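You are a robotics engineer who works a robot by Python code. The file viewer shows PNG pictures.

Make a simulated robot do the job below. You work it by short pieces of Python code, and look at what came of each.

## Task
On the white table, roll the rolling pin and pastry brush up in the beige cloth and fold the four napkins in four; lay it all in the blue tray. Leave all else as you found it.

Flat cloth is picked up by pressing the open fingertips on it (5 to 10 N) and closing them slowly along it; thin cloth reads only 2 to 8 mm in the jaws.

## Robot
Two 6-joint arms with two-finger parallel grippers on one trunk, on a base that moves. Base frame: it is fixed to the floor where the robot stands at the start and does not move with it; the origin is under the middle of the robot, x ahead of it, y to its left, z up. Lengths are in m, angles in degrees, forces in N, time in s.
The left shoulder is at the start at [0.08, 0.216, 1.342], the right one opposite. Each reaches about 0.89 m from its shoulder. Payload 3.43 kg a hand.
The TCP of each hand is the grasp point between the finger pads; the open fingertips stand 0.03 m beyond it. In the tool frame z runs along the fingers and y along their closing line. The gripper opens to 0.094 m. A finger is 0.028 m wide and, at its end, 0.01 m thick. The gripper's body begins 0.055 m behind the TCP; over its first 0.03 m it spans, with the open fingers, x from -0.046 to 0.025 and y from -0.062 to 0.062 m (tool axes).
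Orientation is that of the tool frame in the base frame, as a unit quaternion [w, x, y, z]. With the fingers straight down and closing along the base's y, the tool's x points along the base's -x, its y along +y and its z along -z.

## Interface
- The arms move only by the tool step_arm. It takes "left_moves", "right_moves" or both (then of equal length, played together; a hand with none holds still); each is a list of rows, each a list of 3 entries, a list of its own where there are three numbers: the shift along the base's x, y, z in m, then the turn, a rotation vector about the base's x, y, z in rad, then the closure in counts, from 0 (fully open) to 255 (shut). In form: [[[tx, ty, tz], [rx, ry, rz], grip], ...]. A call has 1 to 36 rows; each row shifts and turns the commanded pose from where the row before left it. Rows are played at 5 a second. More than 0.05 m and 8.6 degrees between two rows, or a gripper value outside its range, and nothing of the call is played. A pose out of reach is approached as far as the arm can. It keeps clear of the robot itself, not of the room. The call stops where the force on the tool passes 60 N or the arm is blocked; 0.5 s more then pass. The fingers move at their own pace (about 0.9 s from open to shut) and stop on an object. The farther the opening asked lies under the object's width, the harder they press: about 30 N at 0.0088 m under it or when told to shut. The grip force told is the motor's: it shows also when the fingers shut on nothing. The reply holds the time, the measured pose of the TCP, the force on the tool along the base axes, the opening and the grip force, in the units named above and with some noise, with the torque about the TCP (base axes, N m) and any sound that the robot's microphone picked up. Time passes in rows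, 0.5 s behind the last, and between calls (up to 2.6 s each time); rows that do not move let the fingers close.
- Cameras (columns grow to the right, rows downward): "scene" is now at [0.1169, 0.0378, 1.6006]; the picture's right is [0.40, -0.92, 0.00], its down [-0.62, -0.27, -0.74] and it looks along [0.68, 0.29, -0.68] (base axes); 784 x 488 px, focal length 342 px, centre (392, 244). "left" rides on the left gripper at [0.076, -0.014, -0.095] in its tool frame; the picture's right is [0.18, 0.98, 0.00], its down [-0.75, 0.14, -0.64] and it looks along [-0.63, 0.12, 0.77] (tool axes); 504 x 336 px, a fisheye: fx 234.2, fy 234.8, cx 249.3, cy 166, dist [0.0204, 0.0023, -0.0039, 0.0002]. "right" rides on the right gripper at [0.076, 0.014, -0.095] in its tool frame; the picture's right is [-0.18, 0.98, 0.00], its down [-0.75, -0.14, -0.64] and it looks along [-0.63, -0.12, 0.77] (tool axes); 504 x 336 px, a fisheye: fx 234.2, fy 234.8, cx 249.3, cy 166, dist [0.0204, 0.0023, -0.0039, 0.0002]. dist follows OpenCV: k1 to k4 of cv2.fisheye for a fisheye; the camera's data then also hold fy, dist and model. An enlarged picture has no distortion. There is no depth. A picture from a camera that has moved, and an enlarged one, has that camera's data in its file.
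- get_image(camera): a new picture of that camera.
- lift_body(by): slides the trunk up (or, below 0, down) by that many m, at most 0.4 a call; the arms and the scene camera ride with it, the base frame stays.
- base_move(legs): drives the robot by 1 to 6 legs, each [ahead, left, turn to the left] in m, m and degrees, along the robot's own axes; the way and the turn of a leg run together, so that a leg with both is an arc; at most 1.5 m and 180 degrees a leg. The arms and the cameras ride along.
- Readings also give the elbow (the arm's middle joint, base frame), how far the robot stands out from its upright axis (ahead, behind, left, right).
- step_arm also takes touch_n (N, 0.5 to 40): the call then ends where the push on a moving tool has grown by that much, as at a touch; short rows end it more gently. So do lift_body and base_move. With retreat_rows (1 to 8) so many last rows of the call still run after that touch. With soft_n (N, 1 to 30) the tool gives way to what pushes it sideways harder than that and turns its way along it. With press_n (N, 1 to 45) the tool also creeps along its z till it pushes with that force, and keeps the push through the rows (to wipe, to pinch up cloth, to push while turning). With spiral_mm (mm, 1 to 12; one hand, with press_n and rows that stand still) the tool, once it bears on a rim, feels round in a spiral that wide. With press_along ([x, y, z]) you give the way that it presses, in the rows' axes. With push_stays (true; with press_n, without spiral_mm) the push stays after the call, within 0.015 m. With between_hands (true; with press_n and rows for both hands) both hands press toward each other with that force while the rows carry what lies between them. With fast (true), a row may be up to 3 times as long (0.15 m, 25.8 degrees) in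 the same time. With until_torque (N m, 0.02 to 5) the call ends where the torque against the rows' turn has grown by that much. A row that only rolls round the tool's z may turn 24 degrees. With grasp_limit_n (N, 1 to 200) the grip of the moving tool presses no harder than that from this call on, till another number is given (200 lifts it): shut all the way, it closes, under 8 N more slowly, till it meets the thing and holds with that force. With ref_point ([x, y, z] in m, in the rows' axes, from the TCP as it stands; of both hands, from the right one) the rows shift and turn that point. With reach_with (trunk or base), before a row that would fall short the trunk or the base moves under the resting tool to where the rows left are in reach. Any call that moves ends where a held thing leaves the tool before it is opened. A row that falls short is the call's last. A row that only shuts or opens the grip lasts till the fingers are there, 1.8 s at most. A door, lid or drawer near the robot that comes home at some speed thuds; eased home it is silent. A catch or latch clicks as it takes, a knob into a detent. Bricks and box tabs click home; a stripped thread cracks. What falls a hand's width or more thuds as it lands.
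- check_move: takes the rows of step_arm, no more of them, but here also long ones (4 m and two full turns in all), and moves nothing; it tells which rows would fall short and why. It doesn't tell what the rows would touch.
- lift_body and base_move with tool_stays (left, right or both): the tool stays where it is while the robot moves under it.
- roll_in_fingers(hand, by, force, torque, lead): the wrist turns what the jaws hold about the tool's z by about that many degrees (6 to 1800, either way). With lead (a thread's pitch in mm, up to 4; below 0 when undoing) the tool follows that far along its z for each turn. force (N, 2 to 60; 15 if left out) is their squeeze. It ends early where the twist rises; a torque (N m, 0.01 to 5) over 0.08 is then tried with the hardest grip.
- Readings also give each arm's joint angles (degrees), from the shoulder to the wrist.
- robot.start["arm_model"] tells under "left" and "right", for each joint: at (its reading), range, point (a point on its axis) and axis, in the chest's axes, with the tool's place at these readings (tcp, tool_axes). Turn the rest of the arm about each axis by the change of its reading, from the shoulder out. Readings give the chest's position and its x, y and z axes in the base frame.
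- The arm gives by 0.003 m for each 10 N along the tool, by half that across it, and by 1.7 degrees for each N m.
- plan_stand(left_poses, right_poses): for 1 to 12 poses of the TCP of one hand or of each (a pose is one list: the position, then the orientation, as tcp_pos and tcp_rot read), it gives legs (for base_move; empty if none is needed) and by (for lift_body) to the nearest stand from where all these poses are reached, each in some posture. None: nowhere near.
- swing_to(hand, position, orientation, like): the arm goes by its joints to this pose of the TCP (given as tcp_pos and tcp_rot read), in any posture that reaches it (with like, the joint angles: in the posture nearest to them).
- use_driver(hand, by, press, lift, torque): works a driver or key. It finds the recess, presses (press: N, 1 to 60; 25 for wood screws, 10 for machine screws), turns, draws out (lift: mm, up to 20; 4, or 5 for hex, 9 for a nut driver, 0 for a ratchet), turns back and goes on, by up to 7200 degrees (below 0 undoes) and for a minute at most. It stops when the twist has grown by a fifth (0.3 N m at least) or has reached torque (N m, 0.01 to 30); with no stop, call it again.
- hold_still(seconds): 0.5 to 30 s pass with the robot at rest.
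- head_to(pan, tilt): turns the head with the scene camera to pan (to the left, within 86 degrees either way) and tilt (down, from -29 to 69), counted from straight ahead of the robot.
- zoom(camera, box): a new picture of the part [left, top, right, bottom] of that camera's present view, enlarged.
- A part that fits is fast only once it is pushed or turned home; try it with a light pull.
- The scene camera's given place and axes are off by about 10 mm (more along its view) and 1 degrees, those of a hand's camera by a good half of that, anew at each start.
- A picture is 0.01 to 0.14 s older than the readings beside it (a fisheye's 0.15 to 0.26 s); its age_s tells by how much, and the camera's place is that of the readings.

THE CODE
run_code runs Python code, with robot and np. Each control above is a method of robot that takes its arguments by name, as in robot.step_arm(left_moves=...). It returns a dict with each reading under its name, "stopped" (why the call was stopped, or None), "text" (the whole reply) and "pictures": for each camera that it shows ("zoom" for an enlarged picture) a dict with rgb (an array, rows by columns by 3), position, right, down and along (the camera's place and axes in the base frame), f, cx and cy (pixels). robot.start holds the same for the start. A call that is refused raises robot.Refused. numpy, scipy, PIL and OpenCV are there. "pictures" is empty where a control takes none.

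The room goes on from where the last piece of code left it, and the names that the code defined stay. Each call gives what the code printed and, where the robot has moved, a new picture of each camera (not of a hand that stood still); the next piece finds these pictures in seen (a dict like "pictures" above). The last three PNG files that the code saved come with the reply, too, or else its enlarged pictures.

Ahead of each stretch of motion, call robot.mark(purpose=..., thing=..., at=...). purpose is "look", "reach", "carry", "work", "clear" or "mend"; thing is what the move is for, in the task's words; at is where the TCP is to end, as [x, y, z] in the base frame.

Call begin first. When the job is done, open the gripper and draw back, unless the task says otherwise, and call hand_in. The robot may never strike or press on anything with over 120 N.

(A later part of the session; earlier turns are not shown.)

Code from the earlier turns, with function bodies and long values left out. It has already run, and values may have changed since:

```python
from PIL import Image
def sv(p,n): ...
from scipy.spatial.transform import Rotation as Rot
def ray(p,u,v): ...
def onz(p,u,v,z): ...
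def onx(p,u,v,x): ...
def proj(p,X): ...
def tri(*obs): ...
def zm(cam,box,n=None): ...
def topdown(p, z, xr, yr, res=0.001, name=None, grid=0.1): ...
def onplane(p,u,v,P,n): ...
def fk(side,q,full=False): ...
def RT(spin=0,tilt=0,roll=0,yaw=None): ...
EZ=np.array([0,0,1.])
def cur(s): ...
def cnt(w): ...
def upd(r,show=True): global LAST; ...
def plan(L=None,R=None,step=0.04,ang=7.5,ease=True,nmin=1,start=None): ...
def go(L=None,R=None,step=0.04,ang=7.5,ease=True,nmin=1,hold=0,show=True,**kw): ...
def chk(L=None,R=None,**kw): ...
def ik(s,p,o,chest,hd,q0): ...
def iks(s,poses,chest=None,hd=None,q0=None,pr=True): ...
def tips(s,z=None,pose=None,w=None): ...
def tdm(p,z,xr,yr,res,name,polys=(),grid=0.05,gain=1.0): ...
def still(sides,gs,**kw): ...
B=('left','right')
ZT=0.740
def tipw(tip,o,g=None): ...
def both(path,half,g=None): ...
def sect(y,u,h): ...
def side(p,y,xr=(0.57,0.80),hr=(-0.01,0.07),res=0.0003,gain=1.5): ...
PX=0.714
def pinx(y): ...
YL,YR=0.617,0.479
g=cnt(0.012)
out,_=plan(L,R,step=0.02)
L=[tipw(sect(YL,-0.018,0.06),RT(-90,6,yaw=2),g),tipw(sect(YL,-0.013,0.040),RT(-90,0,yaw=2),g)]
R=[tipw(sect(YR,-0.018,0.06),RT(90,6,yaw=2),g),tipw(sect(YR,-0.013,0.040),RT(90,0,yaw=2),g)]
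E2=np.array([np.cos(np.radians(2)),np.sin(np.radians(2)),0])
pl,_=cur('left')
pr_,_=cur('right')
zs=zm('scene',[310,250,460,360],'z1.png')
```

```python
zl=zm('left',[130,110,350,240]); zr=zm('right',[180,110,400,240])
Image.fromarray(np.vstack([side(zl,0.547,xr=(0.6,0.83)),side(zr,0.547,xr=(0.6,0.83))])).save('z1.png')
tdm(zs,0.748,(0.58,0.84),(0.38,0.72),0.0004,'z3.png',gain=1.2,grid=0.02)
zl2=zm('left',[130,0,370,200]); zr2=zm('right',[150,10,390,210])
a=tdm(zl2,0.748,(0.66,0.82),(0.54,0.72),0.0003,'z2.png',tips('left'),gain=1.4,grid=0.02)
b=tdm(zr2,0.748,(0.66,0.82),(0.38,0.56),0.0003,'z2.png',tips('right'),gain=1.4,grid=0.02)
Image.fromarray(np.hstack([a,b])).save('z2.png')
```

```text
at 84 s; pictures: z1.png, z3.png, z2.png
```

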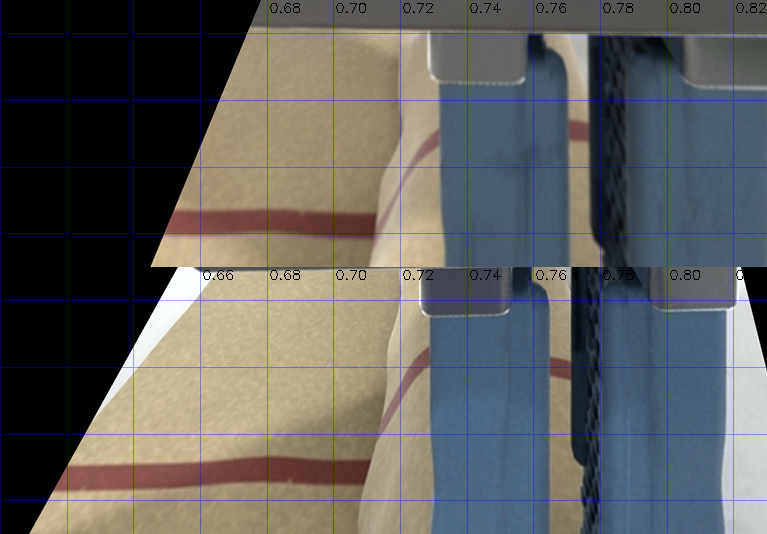

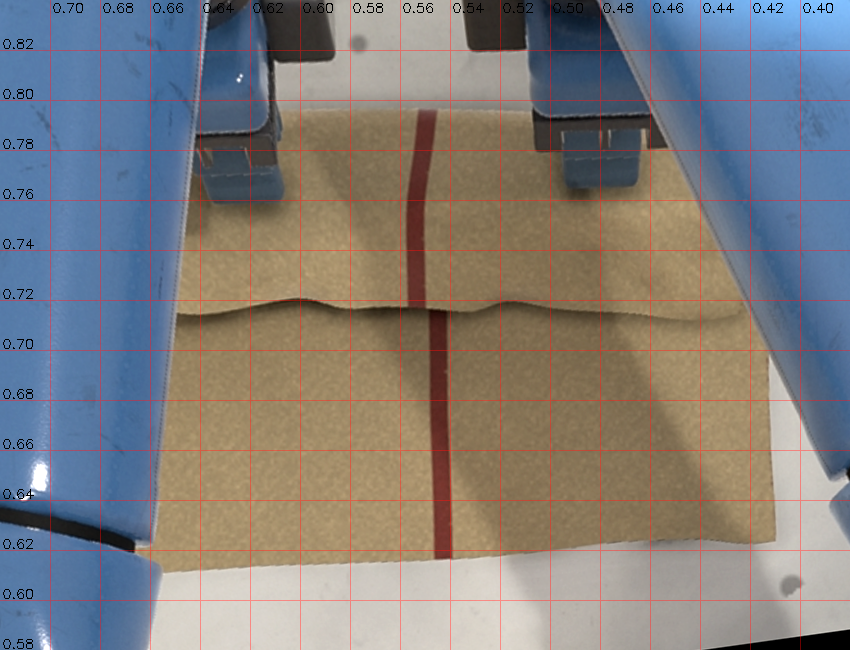

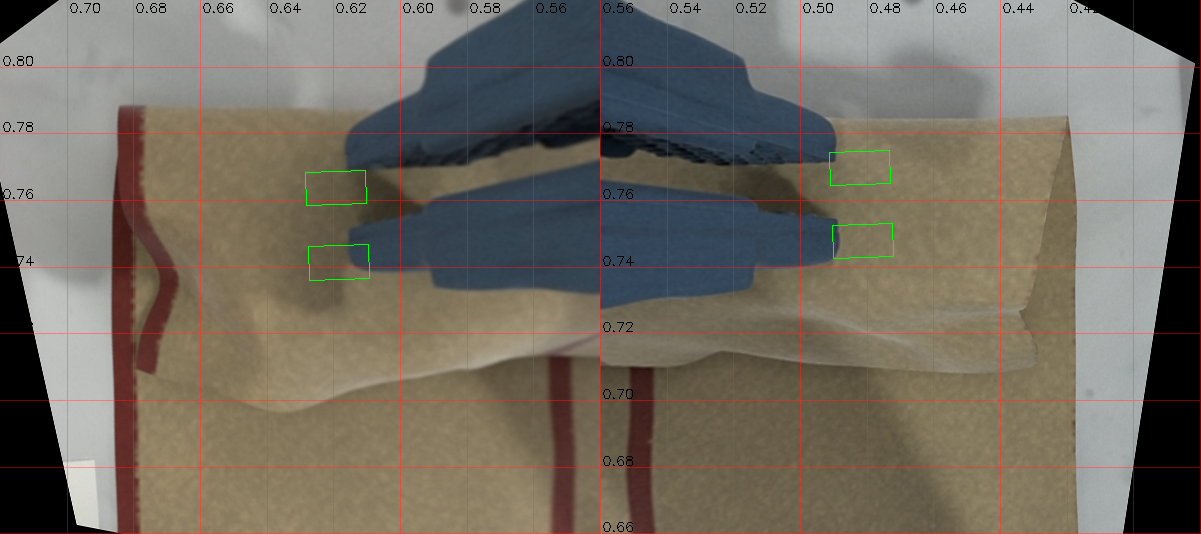

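```python
def P3(x,y,h): return np.array([x,y,ZT+h])
YL,YR=0.618,0.481
oL=RT(-90,-5,yaw=2);oR=RT(90,-5,yaw=2)
robot.mark(purpose='reach',thing='rolling pin and brush in the beige cloth',at=[0.752,0.618,0.777])
go(L=[tipw(P3(0.751,YL,0.044),RT(-90,-1,yaw=2),cnt(0.02)),tipw(P3(0.748,YL,0.046),oL,0),tipw(P3(0.747,YL,0.035),oL,0),tipw(P3(0.747,YL,0.0075),oL,0)],
   R=[tipw(P3(0.757,YR,0.044),RT(90,-1,yaw=2),cnt(0.02)),tipw(P3(0.750,YR,0.046),oR,0),tipw(P3(0.749,YR,0.035),oR,0),tipw(P3(0.749,YR,0.0075),oR,0)],step=0.006,ang=1.2)
zl=zm('left',[100,10,420,250],'z2.png'); zr=zm('right',[120,10,440,250],'z3.png')
```

```text
t 87.2 stopped: None base [0.243, 0.4665, 2.7] chest z 1.3274
  left [0.7495, 0.6181, 0.7753] z-axis [-0.08 -0.   -1.  ] F [-0.4, -0.5, 1.7] w 0.0934 gF 0.0 q [-11.1, 17.3, 0.0, 77.0, 1.0, -99.2, -79.6]
  right [0.7522, 0.4808, 0.7762] z-axis [-0.09 -0.   -1.  ] F [0.5, 0.5, 1.8] w 0.0941 gF 0.1 q [-24.4, 23.0, 0.0, 68.6, 2.1, -96.2, -64.6]
   ["left joints allow a turn about the tool's z of: [90.0, -250.0]", "right joints allow a turn about the tool's z of: [230.0, -100.0]"]
at 87 s; pictures: scene, right, left, z2.png, z3.png
```

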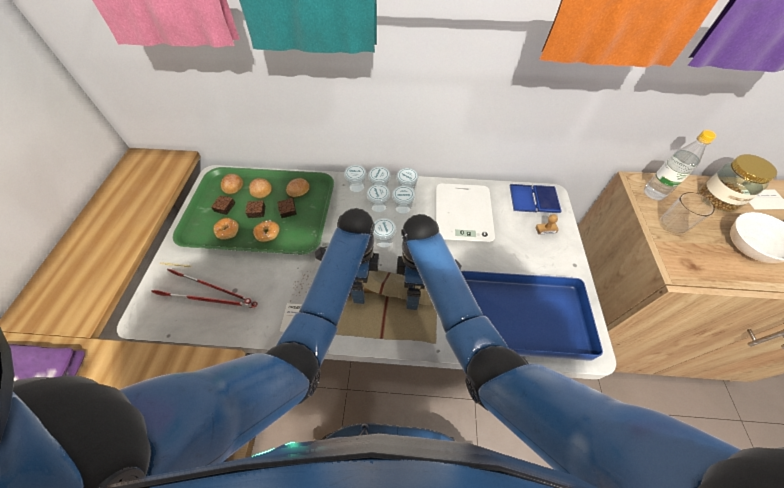

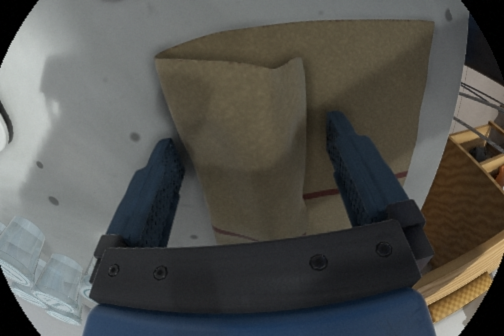

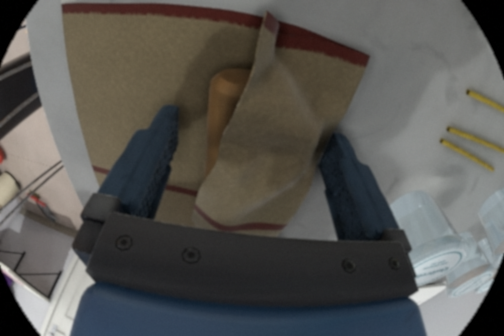

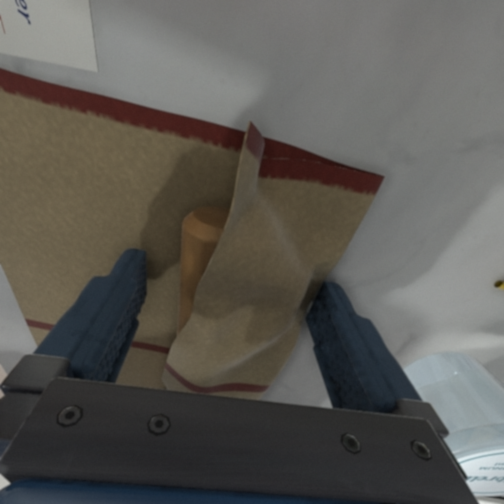

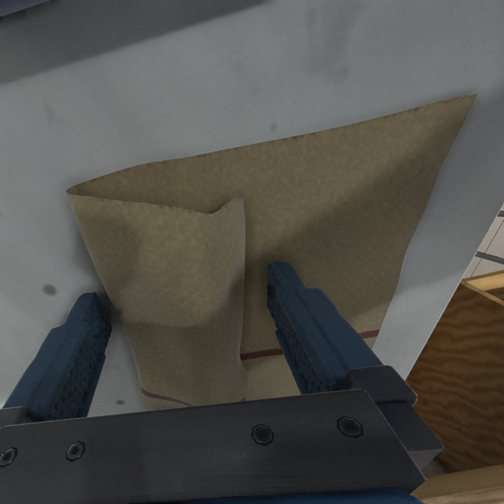

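```python
zl2=zm('left',[130,0,400,240],'z3.png'); zr2=zm('right',[130,20,370,250])
a=tdm(zl2,0.755,(0.66,0.84),(0.52,0.72),0.0003,'z2.png',tips('left'),gain=1.5,grid=0.02)
b=tdm(zr2,0.755,(0.66,0.84),(0.38,0.58),0.0003,'z2.png',tips('right'),gain=1.5,grid=0.02)
Image.fromarray(np.hstack([a,b])).save('z2.png')
zs=zm('scene',[325,250,445,330],'z1.png')
```

```text
at 87 s; pictures: z3.png, z2.png, z1.png
```

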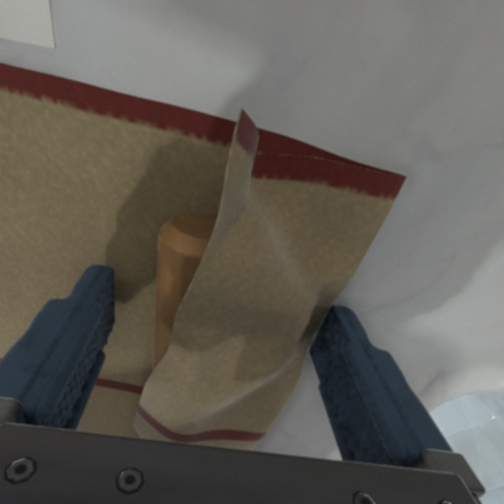

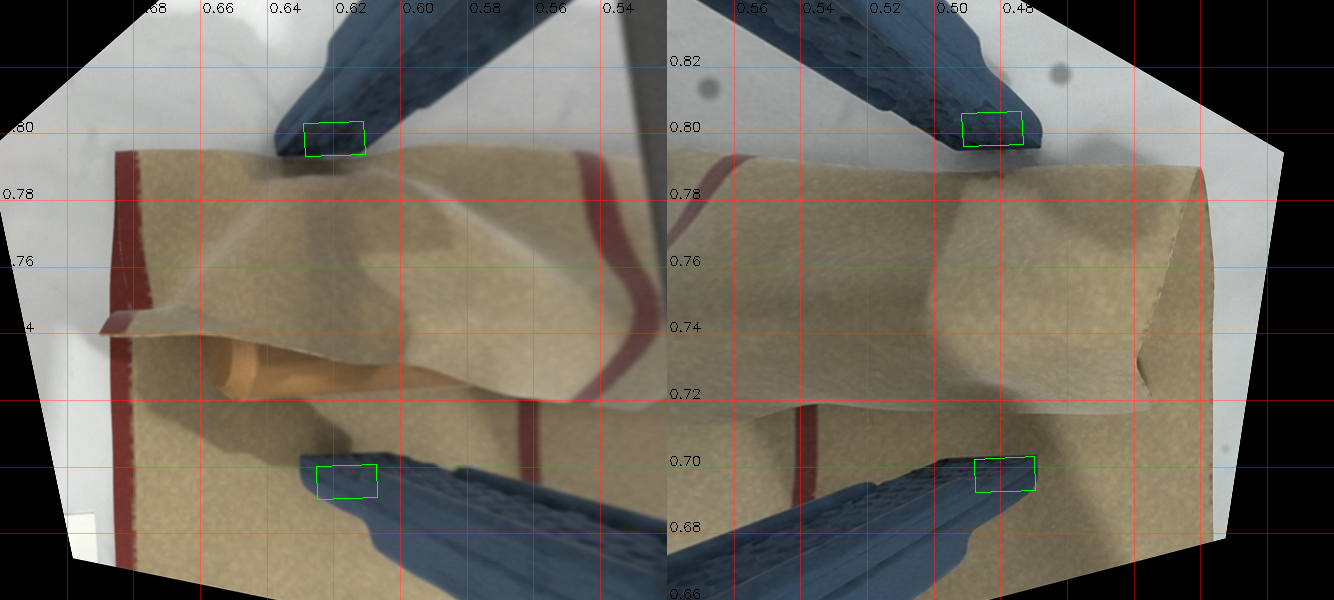

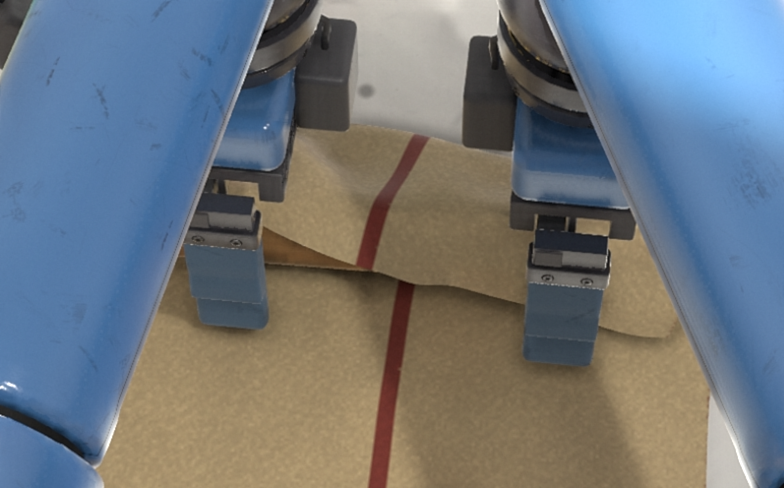

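```python
robot.mark(purpose='reach',thing='rolling pin and brush in the beige cloth',at=[0.754,0.481,0.776])
go(R=[tipw(P3(0.752,YR,0.006),oR,cnt(0.062))],nmin=3,ease=False,grasp_limit_n=12,show=False)
still(['right'],[255])
robot.mark(purpose='mend',thing='flap of the beige cloth',at=[0.68,0.618,0.805])
# far fingertip centre is 0.052 from the jaws' middle
o0=RT(-90,0,yaw=2)
go(L=[tipw(P3(0.750,YL,0.05),o0),tipw(P3(0.72,YL+0.005,0.055),o0),tipw(P3(0.746-0.052,YL+0.01,0.046),o0)],step=0.02)
zl2=zm('left',[130,0,400,240],'z3.png'); zr2=zm('right',[130,20,370,250],'z1.png')
a=tdm(zl2,0.772,(0.66,0.84),(0.52,0.72),0.0003,'z2.png',tips('left'),gain=1.5,grid=0.02)
```

```text
t 90.9 stopped: None base [0.243, 0.4665, 2.7] chest z 1.3274
  left [0.7493, 0.6181, 0.775] z-axis [-0.08 -0.   -1.  ] F [-0.1, -0.3, 1.7] w 0.0934 gF 0.2 q [-11.1, 17.4, 0.0, 76.9, 1.0, -99.1, -79.6]
  right [0.7541, 0.4811, 0.7765] z-axis [-0.09 -0.   -1.  ] F [-1.3, -2.7, 0.8] w 0.0469 gF 11.8 q [-24.3, 23.6, 0.0, 67.8, 2.1, -96.1, -64.7]
   ["right joints allow a turn about the tool's z of: [230.0, -100.0]"]
t 93.1 stopped: None base [0.243, 0.4665, 2.7] chest z 1.3274
  left [0.6942, 0.6277, 0.8156] z-axis [-0.01  0.01 -1.  ] F [1.1, 1.1, 1.4] w 0.0934 gF 0.0 q [-11.5, 6.2, 0.0, 99.4, -0.2, -106.1, -79.3]
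  right [0.7542, 0.4811, 0.7766] z-axis [-0.09 -0.   -1.  ] F [-0.9, -1.3, 2.4] w 0.0473 gF 12.1 q [-24.3, 23.6, 0.0, 67.8, 2.2, -96.1, -64.7]
   ["left joints allow a turn about the tool's z of: [90.0, -250.0]"]
at 93 s; pictures: scene, right, left, z3.png, z1.png, z2.png
```

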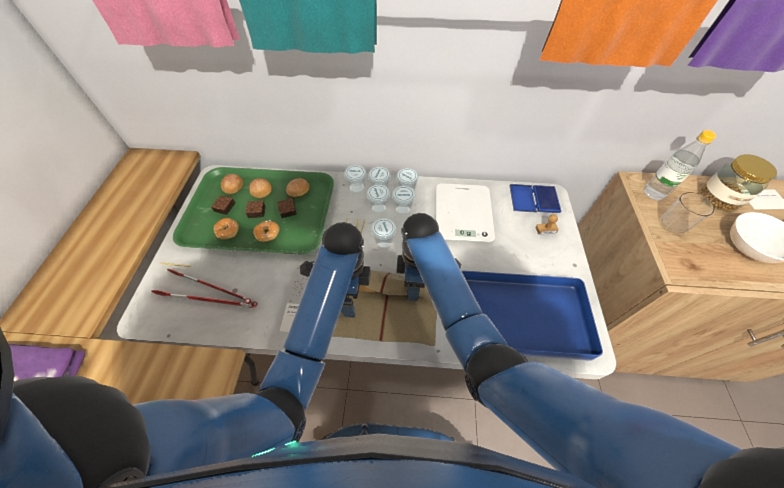

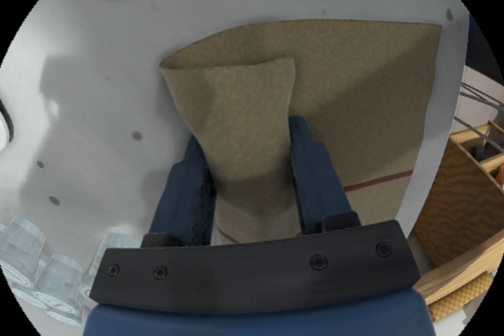

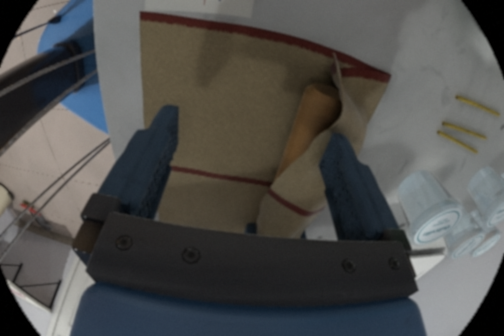

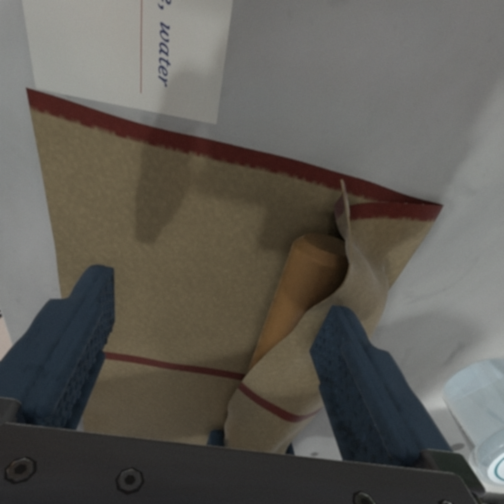

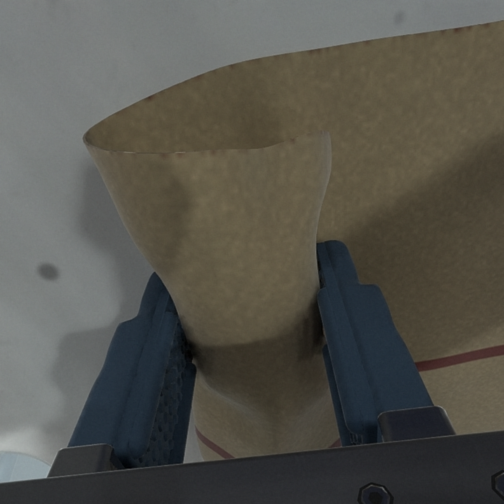

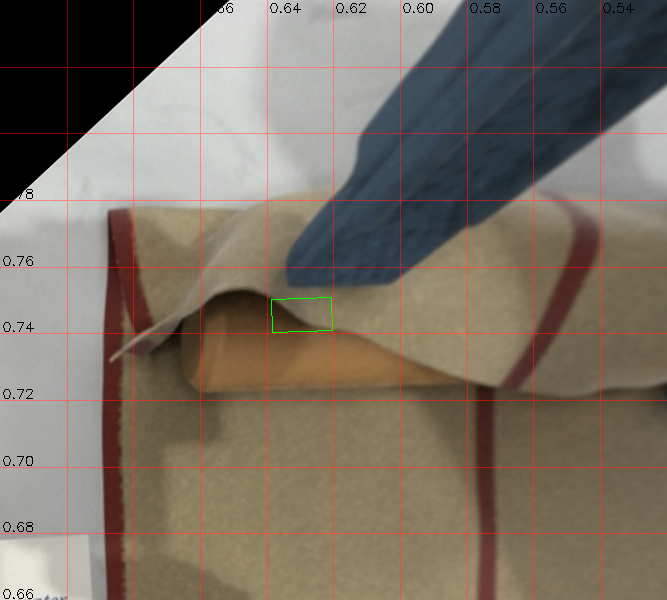

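```python
zs=zm('scene',[335,255,435,320],'z1.png')
zl2=zm('left',[270,30,410,170],'z3.png')
print(zl2['position'])
```

```text
[0.6776 0.7025 0.9112]
at 93 s; pictures: z1.png, z3.png
```

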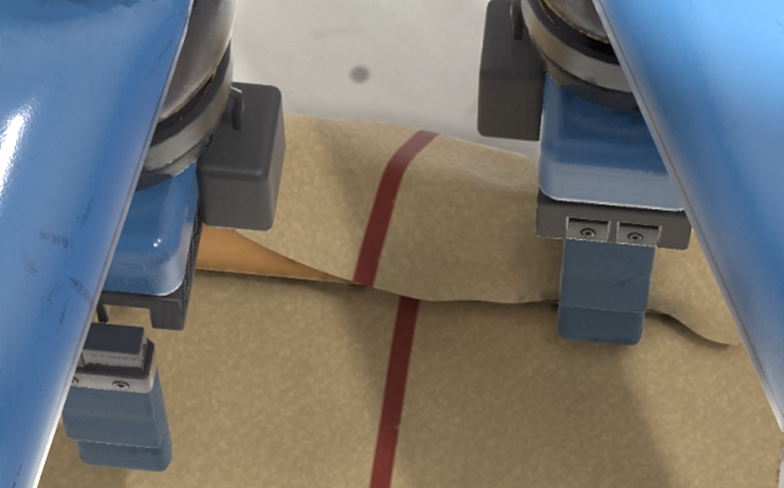

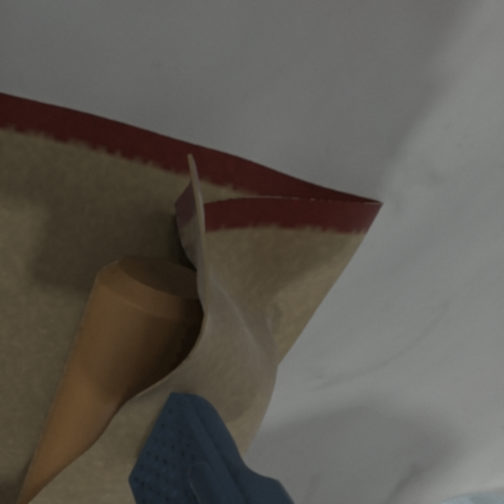

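```python
path=[(0.760,0.056),(0.764,0.046),(0.762,0.034),(0.752,0.0335),(0.741,0.034),(0.731,0.0335),(0.723,0.030),(0.719,0.025)]
L=[tipw(P3(x-0.052,0.621,h),o0) for x,h in path]
go(L=L,step=0.005)
zl2=zm('left',[200,0,440,240],'z3.png'); zs=zm('scene',[335,255,435,320],'z1.png')
```

```text
t 97.2 stopped: None base [0.243, 0.4665, 2.7] chest z 1.3273
  left [0.667, 0.6209, 0.795] z-axis [ 0. -0. -1.] F [0.4, 0.2, -1.4] w 0.0934 gF 0.0 q [-13.1, 1.4, 0.0, 101.3, 0.1, -102.8, -77.7]
  right [0.7542, 0.4811, 0.7764] z-axis [-0.09 -0.   -1.  ] F [-0.7, -1.3, 1.5] w 0.0473 gF 12.5 q [-24.3, 23.6, 0.0, 67.8, 2.2, -96.1, -64.7]
   ["left joints allow a turn about the tool's z of: [90.0, -250.0]"]
at 97 s; pictures: scene, left, z3.png, z1.png
```

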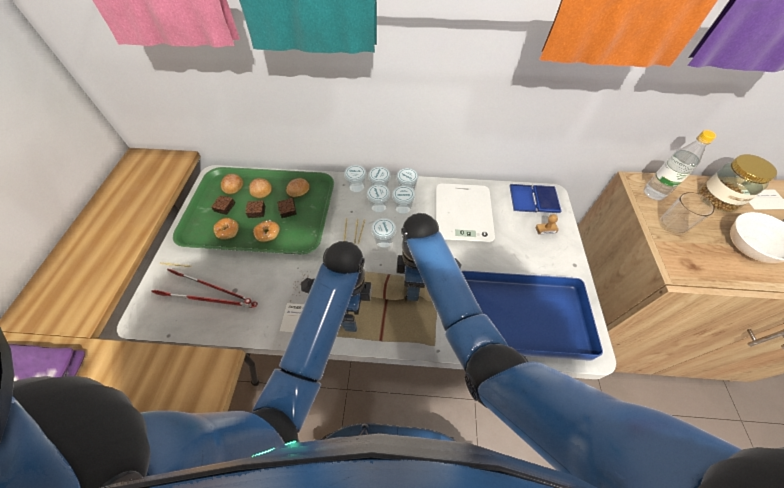

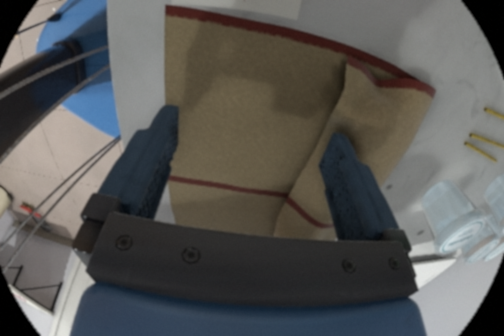

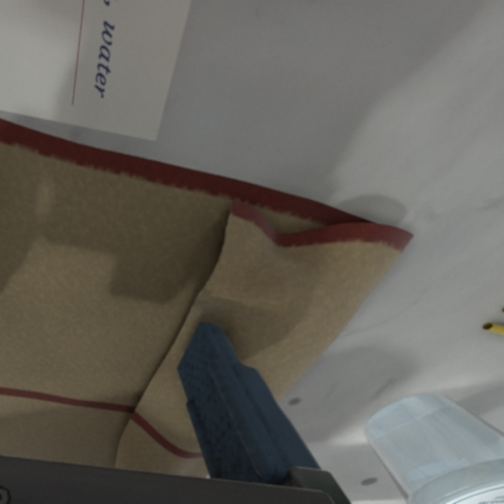

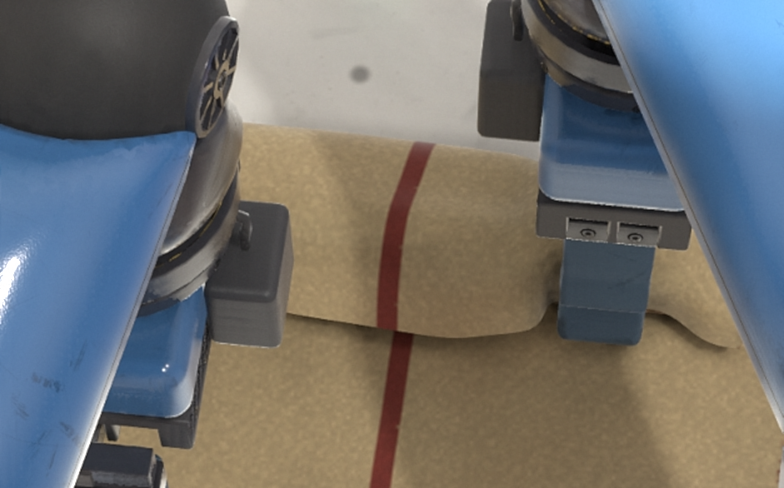

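```python
print(onz(zs,425,143,0.75),onz(zs,245,124,0.75),onz(zs,387,329,0.755),onz(zs,290,314,0.755))
robot.mark(purpose='reach',thing='rolling pin and brush in the beige cloth',at=[0.752,0.618,0.777])
go(L=[tipw(P3(0.711-0.052,0.621,0.036),o0),tipw(P3(0.725-0.052,0.62,0.058),o0),tipw(P3(0.72,YL,0.062),RT(-90,-3,yaw=2)),tipw(P3(0.749,YL,0.045),oL)],step=0.02)
zl2=zm('left',[130,0,400,240],'z3.png')
a=tdm(zl2,0.75,(0.66,0.84),(0.52,0.72),0.0003,'z2.png',tips('left'),gain=1.5,grid=0.02)
```

```text
[0.7962 0.5488 0.75  ] [0.7949 0.6148 0.75  ] [0.7195 0.5509 0.755 ] [0.7204 0.5849 0.755 ]
t 99.4 stopped: None base [0.243, 0.4665, 2.7] chest z 1.3274
  left [0.7513, 0.619, 0.816] z-axis [-0.08 -0.01 -1.  ] F [-1.7, -0.3, -1.1] w 0.0934 gF 0.0 q [-11.0, 17.7, 0.0, 83.8, 1.1, -106.1, -79.4]
  right [0.7542, 0.4811, 0.7764] z-axis [-0.09 -0.   -1.  ] F [-0.6, -1.4, 1.4] w 0.0473 gF 12.6 q [-24.3, 23.6, 0.0, 67.8, 2.2, -96.1, -64.7]
   ["left joints allow a turn about the tool's z of: [90.0, -150.0]"]
at 99 s; pictures: scene, left, z3.png, z2.png
```

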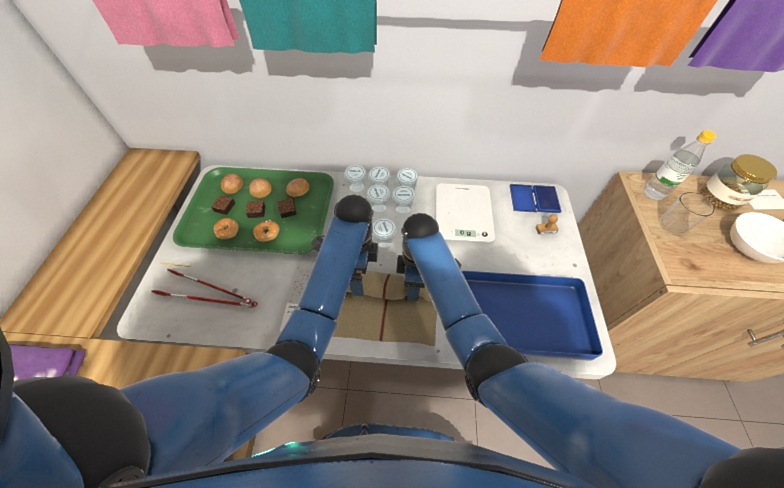

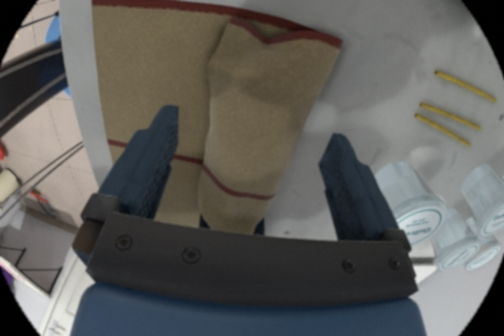

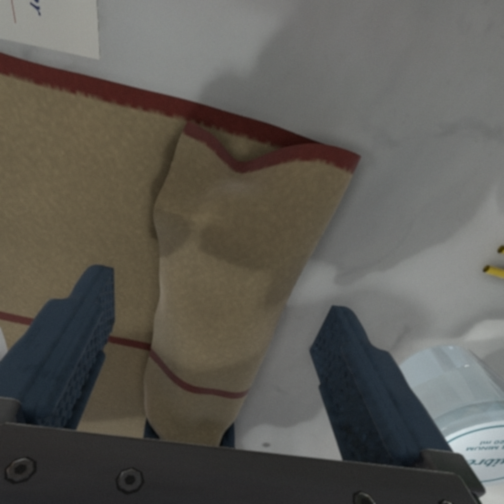

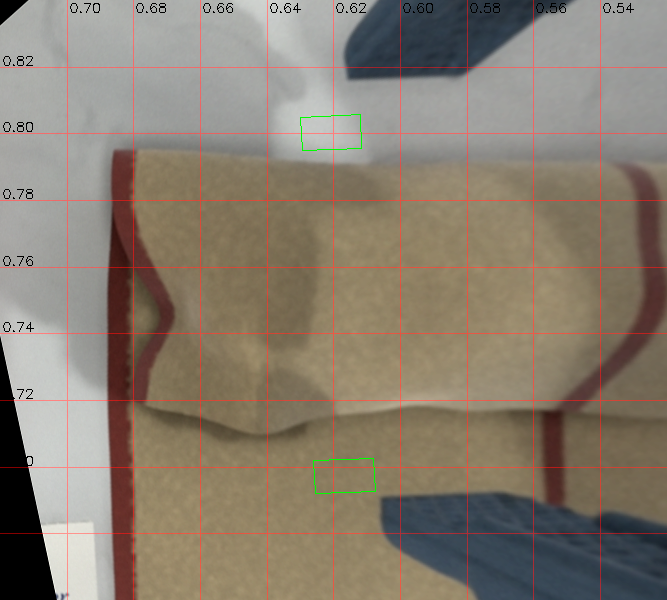

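```python
go(L=[tipw(P3(0.7535,YL,0.03),oL),tipw(P3(0.7535,YL,0.0085),oL)],step=0.012,show=False)
go(L=[tipw(P3(0.753,YL,0.0065),oL,cnt(0.07))],nmin=3,ease=False,grasp_limit_n=12,show=False)
still(['left'],[255])
zl2=zm('left',[130,0,400,240],'z3.png'); zs=zm('scene',[335,255,435,320],'z1.png')
```

```text
t 103.8 stopped: None base [0.243, 0.4665, 2.7] chest z 1.3274
  left [0.754, 0.6179, 0.7767] z-axis [-0.09 -0.   -1.  ] F [-2.9, 0.0, 1.1] w 0.0469 gF 11.9 q [-11.1, 18.4, 0.0, 75.7, 1.0, -99.3, -80.0]
  right [0.7555, 0.4811, 0.7766] z-axis [-0.08 -0.   -1.  ] F [3.1, -1.4, 1.2] w 0.0473 gF 12.8 q [-24.3, 23.5, 0.0, 67.9, 2.0, -95.8, -64.1]
   ["left joints allow a turn about the tool's z of: [90.0, -250.0]"]
at 104 s; pictures: scene, left, z3.png, z1.png
```

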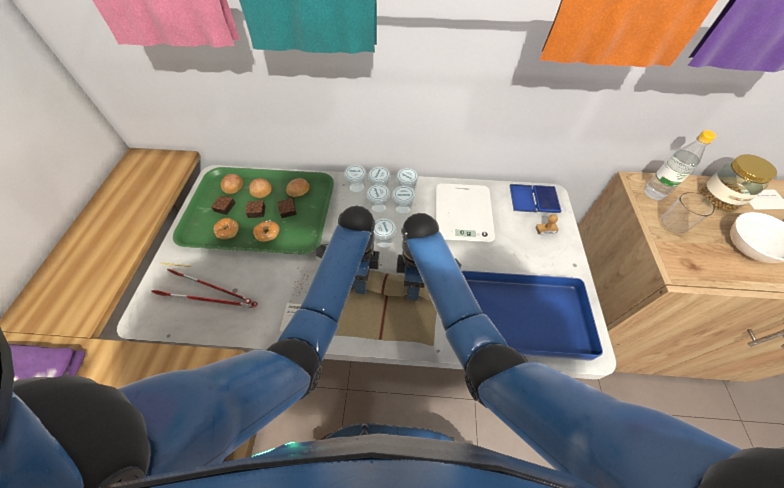

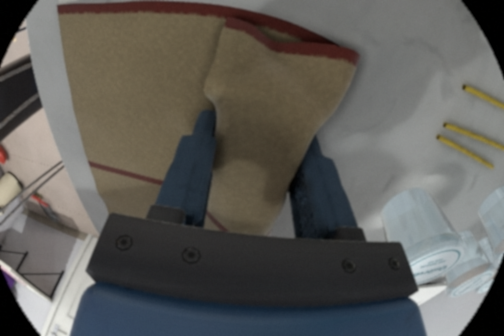

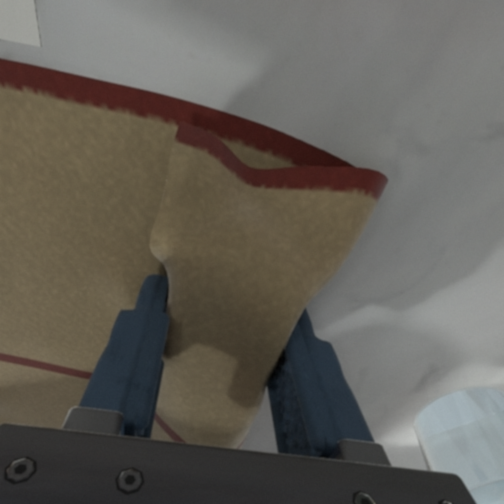

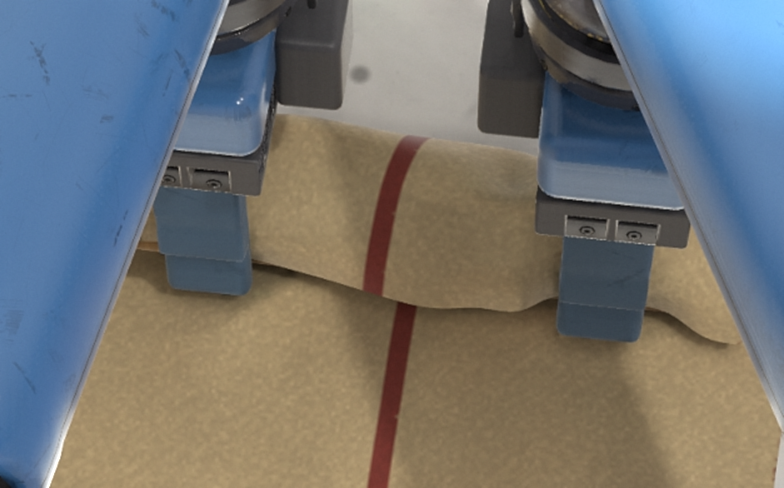

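```python
AX=np.array([-E2[1],E2[0],0])
def stroke(sides,piv,deg,dx,dh,n=8):
    W={}
    for s in sides:
        p,o=cur(s); w=[]
        for f in np.linspace(0,1,n+1)[1:]:
            Rr=Rot.from_rotvec(-AX*np.radians(deg*f))
            c=piv+dx*f*E2+EZ*dh*min(1,np.sin(min(1,f*1.4)*np.pi/2))
            w.append((c+Rr.apply(p-piv),Rr*o))
        W[s]=w
    return W.get('left'),W.get('right'),piv+dx*E2+EZ*dh
PIV=P3(0.7477,0.549,0.018)
L,R,PIV2=stroke(B,PIV,67,-0.02,0.016)
a=iks('left',L[-1:]);b=iks('right',R[-1:]);chk(L,R,ang=6)
for cz in (1.327,1.36):
  for x in (0.73,0.70):
    for t in (-20,-25):
        print(cz,x,t)
        for s,sp,y in (('left',-90,YL),('right',90,YR)):
            o=RT(sp,t,yaw=2); iks(s,[(P3(x,y,0.034)-0.02*o.apply([0,0,1]),o),(P3(x,y,0.034)-0.055*o.apply([0,0,1]),o)],chest=[0.24,0.4668,cz])
```

```text
left [0.712 0.616 0.789] [-21. -18.  99. -42. -28. -42.] ok
  right [0.715 0.48  0.786] [-44.  -7.  89. -59. -47. -16.] ok
13 every row is in reach
1.327 0.73 -20
  left [0.737 0.618 0.793] [ -10.   24.   67.    3. -112.  -80.] ok
  left [0.749 0.619 0.826] [ -10.   25.   72.    4. -115.  -80.] FAIL 0.040
  right [0.737 0.481 0.793] [ -23.   30.   59.    8. -107.  -65.] ok
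  right [0.749 0.482 0.826] [ -22.   31.   62.    8. -112.  -65.] ok
1.327 0.73 -25
  left [0.738 0.618 0.792] [ -10.   28.   60.    4. -113.  -80.] ok
  left [0.753 0.619 0.824] [  -9.   29.   63.    4. -115.  -80.] FAIL 0.072
  right [0.738 0.481 0.792] [ -22.   34.   50.   10. -107.  -66.] ok
  right [0.753 0.482 0.824] [ -22.   36.   52.   10. -111.  -66.] ok
1.327 0.7 -20
  left [0.707 0.618 0.793] [ -11.   19.   76.    4. -114.  -79.] ok
  left [0.719 0.619 0.826] [ -10.   18.   83.    4. -115.  -79.] FAIL 0.116
  right [0.707 0.481 0.793] [ -24.   24.   67.    9. -110.  -63.] ok
  right [0.719 0.482 0.826] [ -24.   26.   70.    9. -115.  -63.] ok
1.327 0.7 -25
  left [0.708 0.618 0.792] [ -10.   21.   71.    5. -115.  -79.] FAIL 0.040
  left [0.723 0.619 0.824] [ -10.   20.   78.    5. -115.  -79.] FAIL 0.170
  right [0.708 0.481 0.792] [ -24.   28.   60.   11. -111.  -64.] ok
  right [0.723 0.482 0.824] [ -23.   30.   63.   11. -115.  -64.] FAIL 0.014
1.36 0.73 -20
  left [0.737 0.618 0.793] [ -10.   25.   60.    3. -105.  -80.] ok
  left [0.749 0.619 0.826] [ -10.   27.   64.    3. -110.  -80.] ok
  right [0.737 0.481 0.793] [ -23.   31.   50.    8. -100.  -66.] ok
  right [0.749 0.482 0.826] [ -22.   32.   54.    8. -105.  -66.] ok
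1.36 0.73 -25
  left [0.738 0.618 0.792] [ -10.   30.   51.    4. -106.  -81.] ok
  left [0.753 0.619 0.824] [ -10.   31.   54.    4. -110.  -81.] ok
  right [0.738 0.481 0.792] [-22.  37.  39.  10. -99. -68.] ok
  right [0.753 0.482 0.824] [ -22.   38.   43.    9. -104.  -67.] ok
1.36 0.7 -20
  left [0.707 0.618 0.793] [ -11.   19.   69.    4. -108.  -80.] ok
  left [0.719 0.619 0.826] [ -10.   21.   73.    4. -113.  -79.] ok
  right [0.707 0.481 0.793] [ -24.   25.   60.    9. -103.  -64.] ok
  right [0.719 0.482 0.826] [ -24.   27.   64.    9. -109.  -64.] ok
1.36 0.7 -25
  left [0.708 0.618 0.792] [ -10.   23.   62.    4. -110.  -80.] ok
  left [0.723 0.619 0.824] [ -10.   25.   65.    4. -114.  -80.] ok
  right [0.708 0.481 0.792] [ -24.   29.   52.   10. -104.  -65.] ok
  right [0.723 0.482 0.824] [ -23.   31.   55.   10. -109.  -65.] ok
at 104 s; pictures: scene
```

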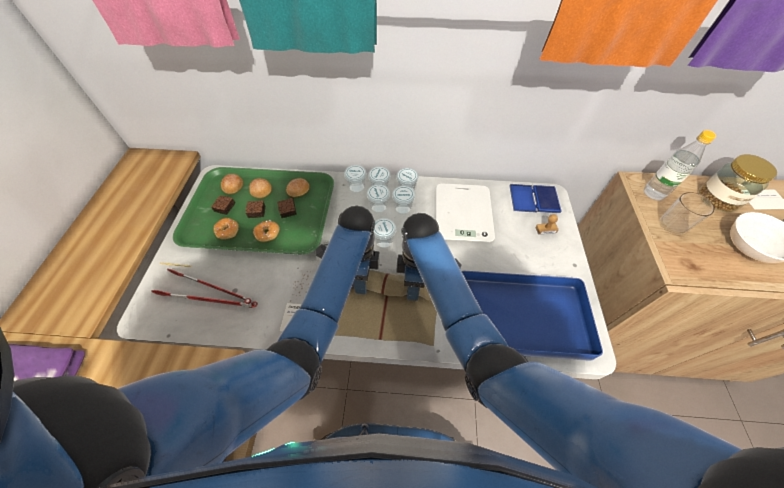

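```python
robot.mark(purpose='work',thing='roll the rolling pin and pastry brush up in the beige cloth',at=list(L[-1][0]))
go(L,R,ang=6); PIV=PIV2
zl2=zm('left',[130,0,400,240],'z2.png'); zr2=zm('right',[130,0,400,240],'z3.png'); zs=zm('scene',[320,255,450,345],'z1.png')
```

```text
t 108.7 stopped: stopped in row 13 (left hand): the held thing left the tool; the commanded pose is now the measured one base [0.243, 0.4665, 2.7] chest z 1.3273
  left [0.7134, 0.6169, 0.7888] z-axis [ 0.88  0.03 -0.47] F [-0.5, 0.2, -2.3] w 0.0042 gF 0.3 q [-21.4, -17.3, 0.0, 98.5, -42.3, -27.3, -41.3]
  right [0.7144, 0.4797, 0.7848] z-axis [ 0.88  0.03 -0.47] F [-1.1, -2.5, 0.7] w 0.0 gF 18.0 q [-44.2, -7.5, 0.0, 89.3, -58.8, -47.0, -16.3]
   ["left joints allow a turn about the tool's z of: [130.0, -210.0]", "right joints allow a turn about the tool's z of: [190.0, -150.0]", 'stopped in row 13 (left hand): the held thing left the tool; the commanded pose is now the measured one']
at 109 s; pictures: scene, right, left, z2.png, z3.png, z1.png
```

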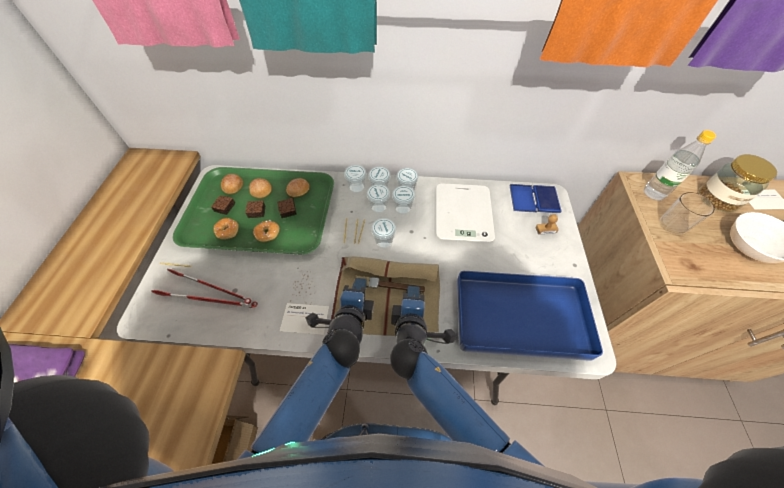

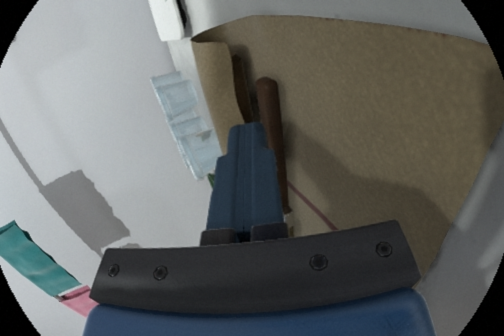

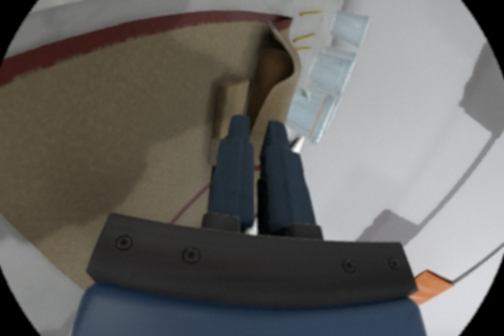

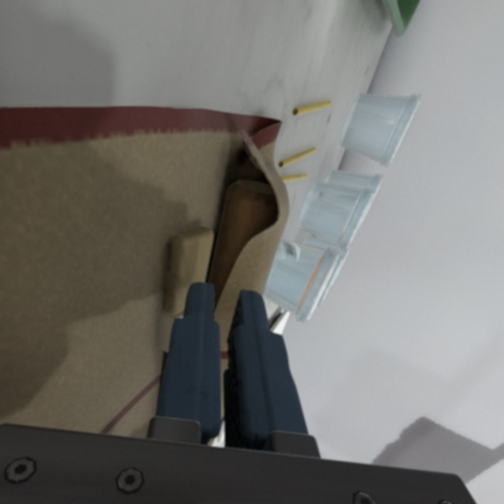

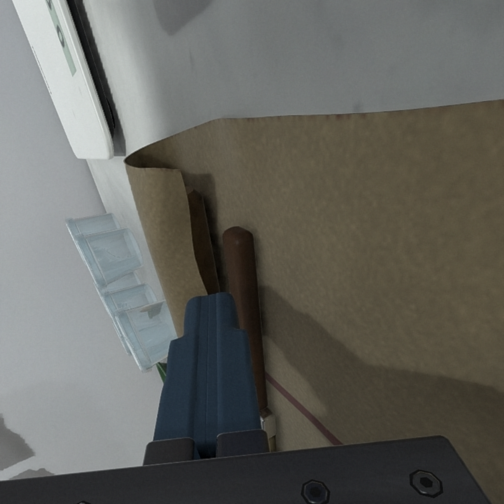

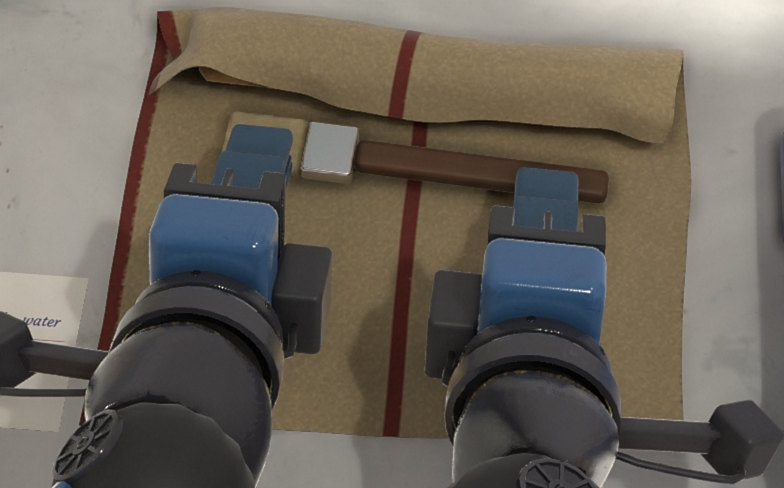

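```python
a=tdm(zs,0.752,(0.58,0.86),(0.38,0.72),0.0004,'z1.png',gain=1.2,grid=0.02)
print('pin left end',tri((zs,203,72),(zl2,250,197)))
print('brush handle end',tri((zs,607,186),(zr2,237,229)))
print('brush head end',tri((zs,228,114),(zl2,213,228)))
print('flap corner L',tri((zs,149,94),(zl2,244,131)))
print('flap corner R',tri((zs,672,142),(zr2,181,169)))
print('loop L',tri((zs,158,12),(zl2,281,122)),'loop R',tri((zs,683,50),(zr2,126,158)))
Image.fromarray(np.vstack([side(zl2,0.548,xr=(0.66,0.86)),side(zr2,0.548,xr=(0.66,0.86))])).save('z2.png')
```

```text
pin left end (array([0.7932, 0.6556, 0.7607]), array([0.0003, 0.0003]))
brush handle end (array([0.7637, 0.4538, 0.7437]), array([0.0049, 0.0049]))
brush head end (array([0.776 , 0.6399, 0.7513]), array([0.0008, 0.0008]))
flap corner L (array([0.781 , 0.6822, 0.7542]), array([0.0007, 0.0007]))
flap corner R (array([0.7867, 0.426 , 0.7561]), array([0.0055, 0.0055]))
loop L (array([0.8284, 0.6883, 0.7549]), array([0.0008, 0.0008])) loop R (array([0.8337, 0.4235, 0.7681]), array([0.004, 0.004]))
at 109 s; pictures: z1.png, z2.png
```

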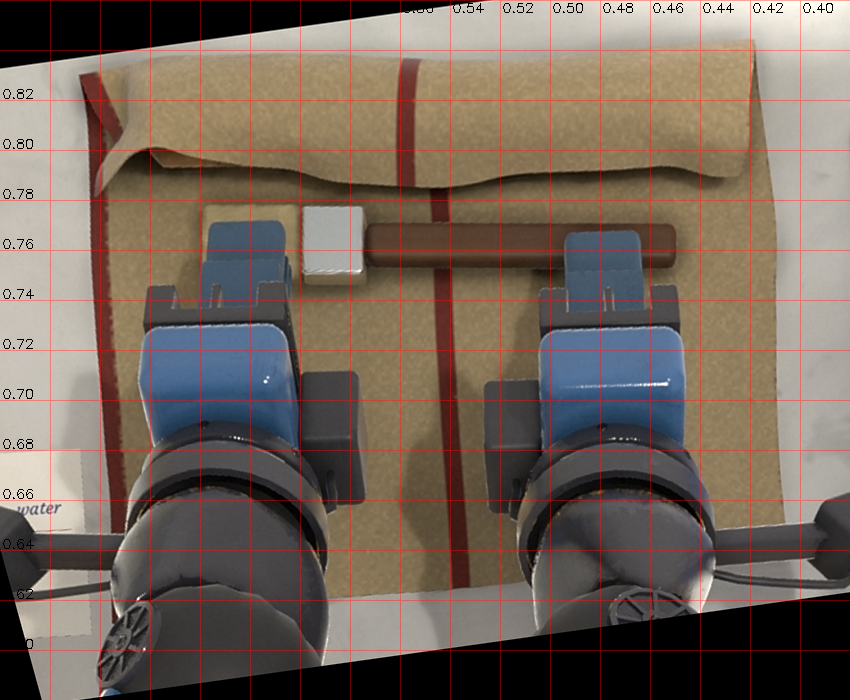

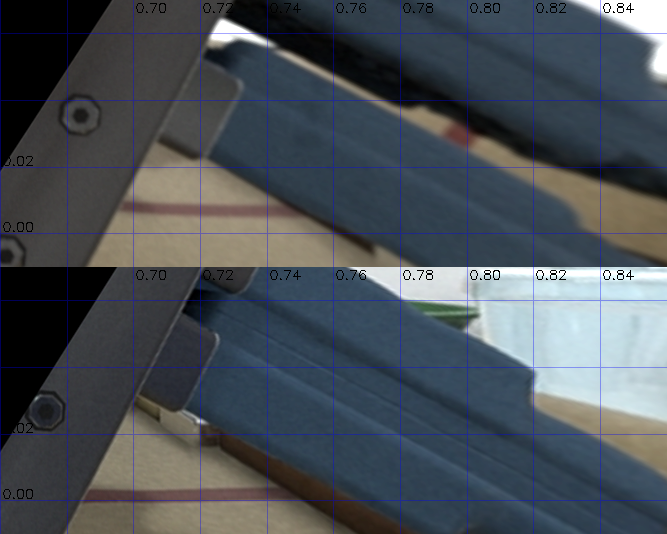

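```python
robot.mark(purpose='mend',thing='pastry brush: push it back against the rolling pin',at=[0.745,0.617,0.774])
L=[tipw(P3(x,YL,h),RT(-90,t,yaw=2),255) for x,h,t in [(0.725,0.032,35),(0.721,0.014,8),(0.725,0.0045,3)]]
R=[tipw(P3(x,YR,h),RT(90,t,yaw=2),255) for x,h,t in [(0.727,0.030,35),(0.723,0.014,8),(0.727,0.0045,3)]]
go(L,R,step=0.012,grasp_limit_n=200,show=False)
go([tipw(P3(0.7455,YL,0.0045),RT(-90,3,yaw=2))],[tipw(P3(0.7585,YR,0.0045),RT(90,3,yaw=2))],step=0.006)
zl2=zm('left',[130,0,400,240],'z2.png'); zr2=zm('right',[130,0,400,240],'z3.png'); zs=zm('scene',[325,245,450,335],'z1.png')
```

```text
t 113.5 stopped: None base [0.243, 0.4665, 2.7] chest z 1.3273
  left [0.7437, 0.618, 0.774] z-axis [ 0.05  0.   -1.  ] F [-1.6, 0.3, 0.1] w 0.0 gF 23.6 q [-12.0, 11.6, 0.0, 84.9, -0.7, -93.4, -79.0]
  right [0.7567, 0.4814, 0.7736] z-axis [ 0.05 -0.   -1.  ] F [-1.8, -1.2, 0.8] w 0.0 gF 17.1 q [-25.7, 19.2, 0.0, 74.0, -1.5, -90.7, -63.2]
   ["left joints allow a turn about the tool's z of: [90.0, -250.0]", "right joints allow a turn about the tool's z of: [230.0, -100.0]"]
at 113 s; pictures: scene, right, left, z2.png, z3.png, z1.png
```

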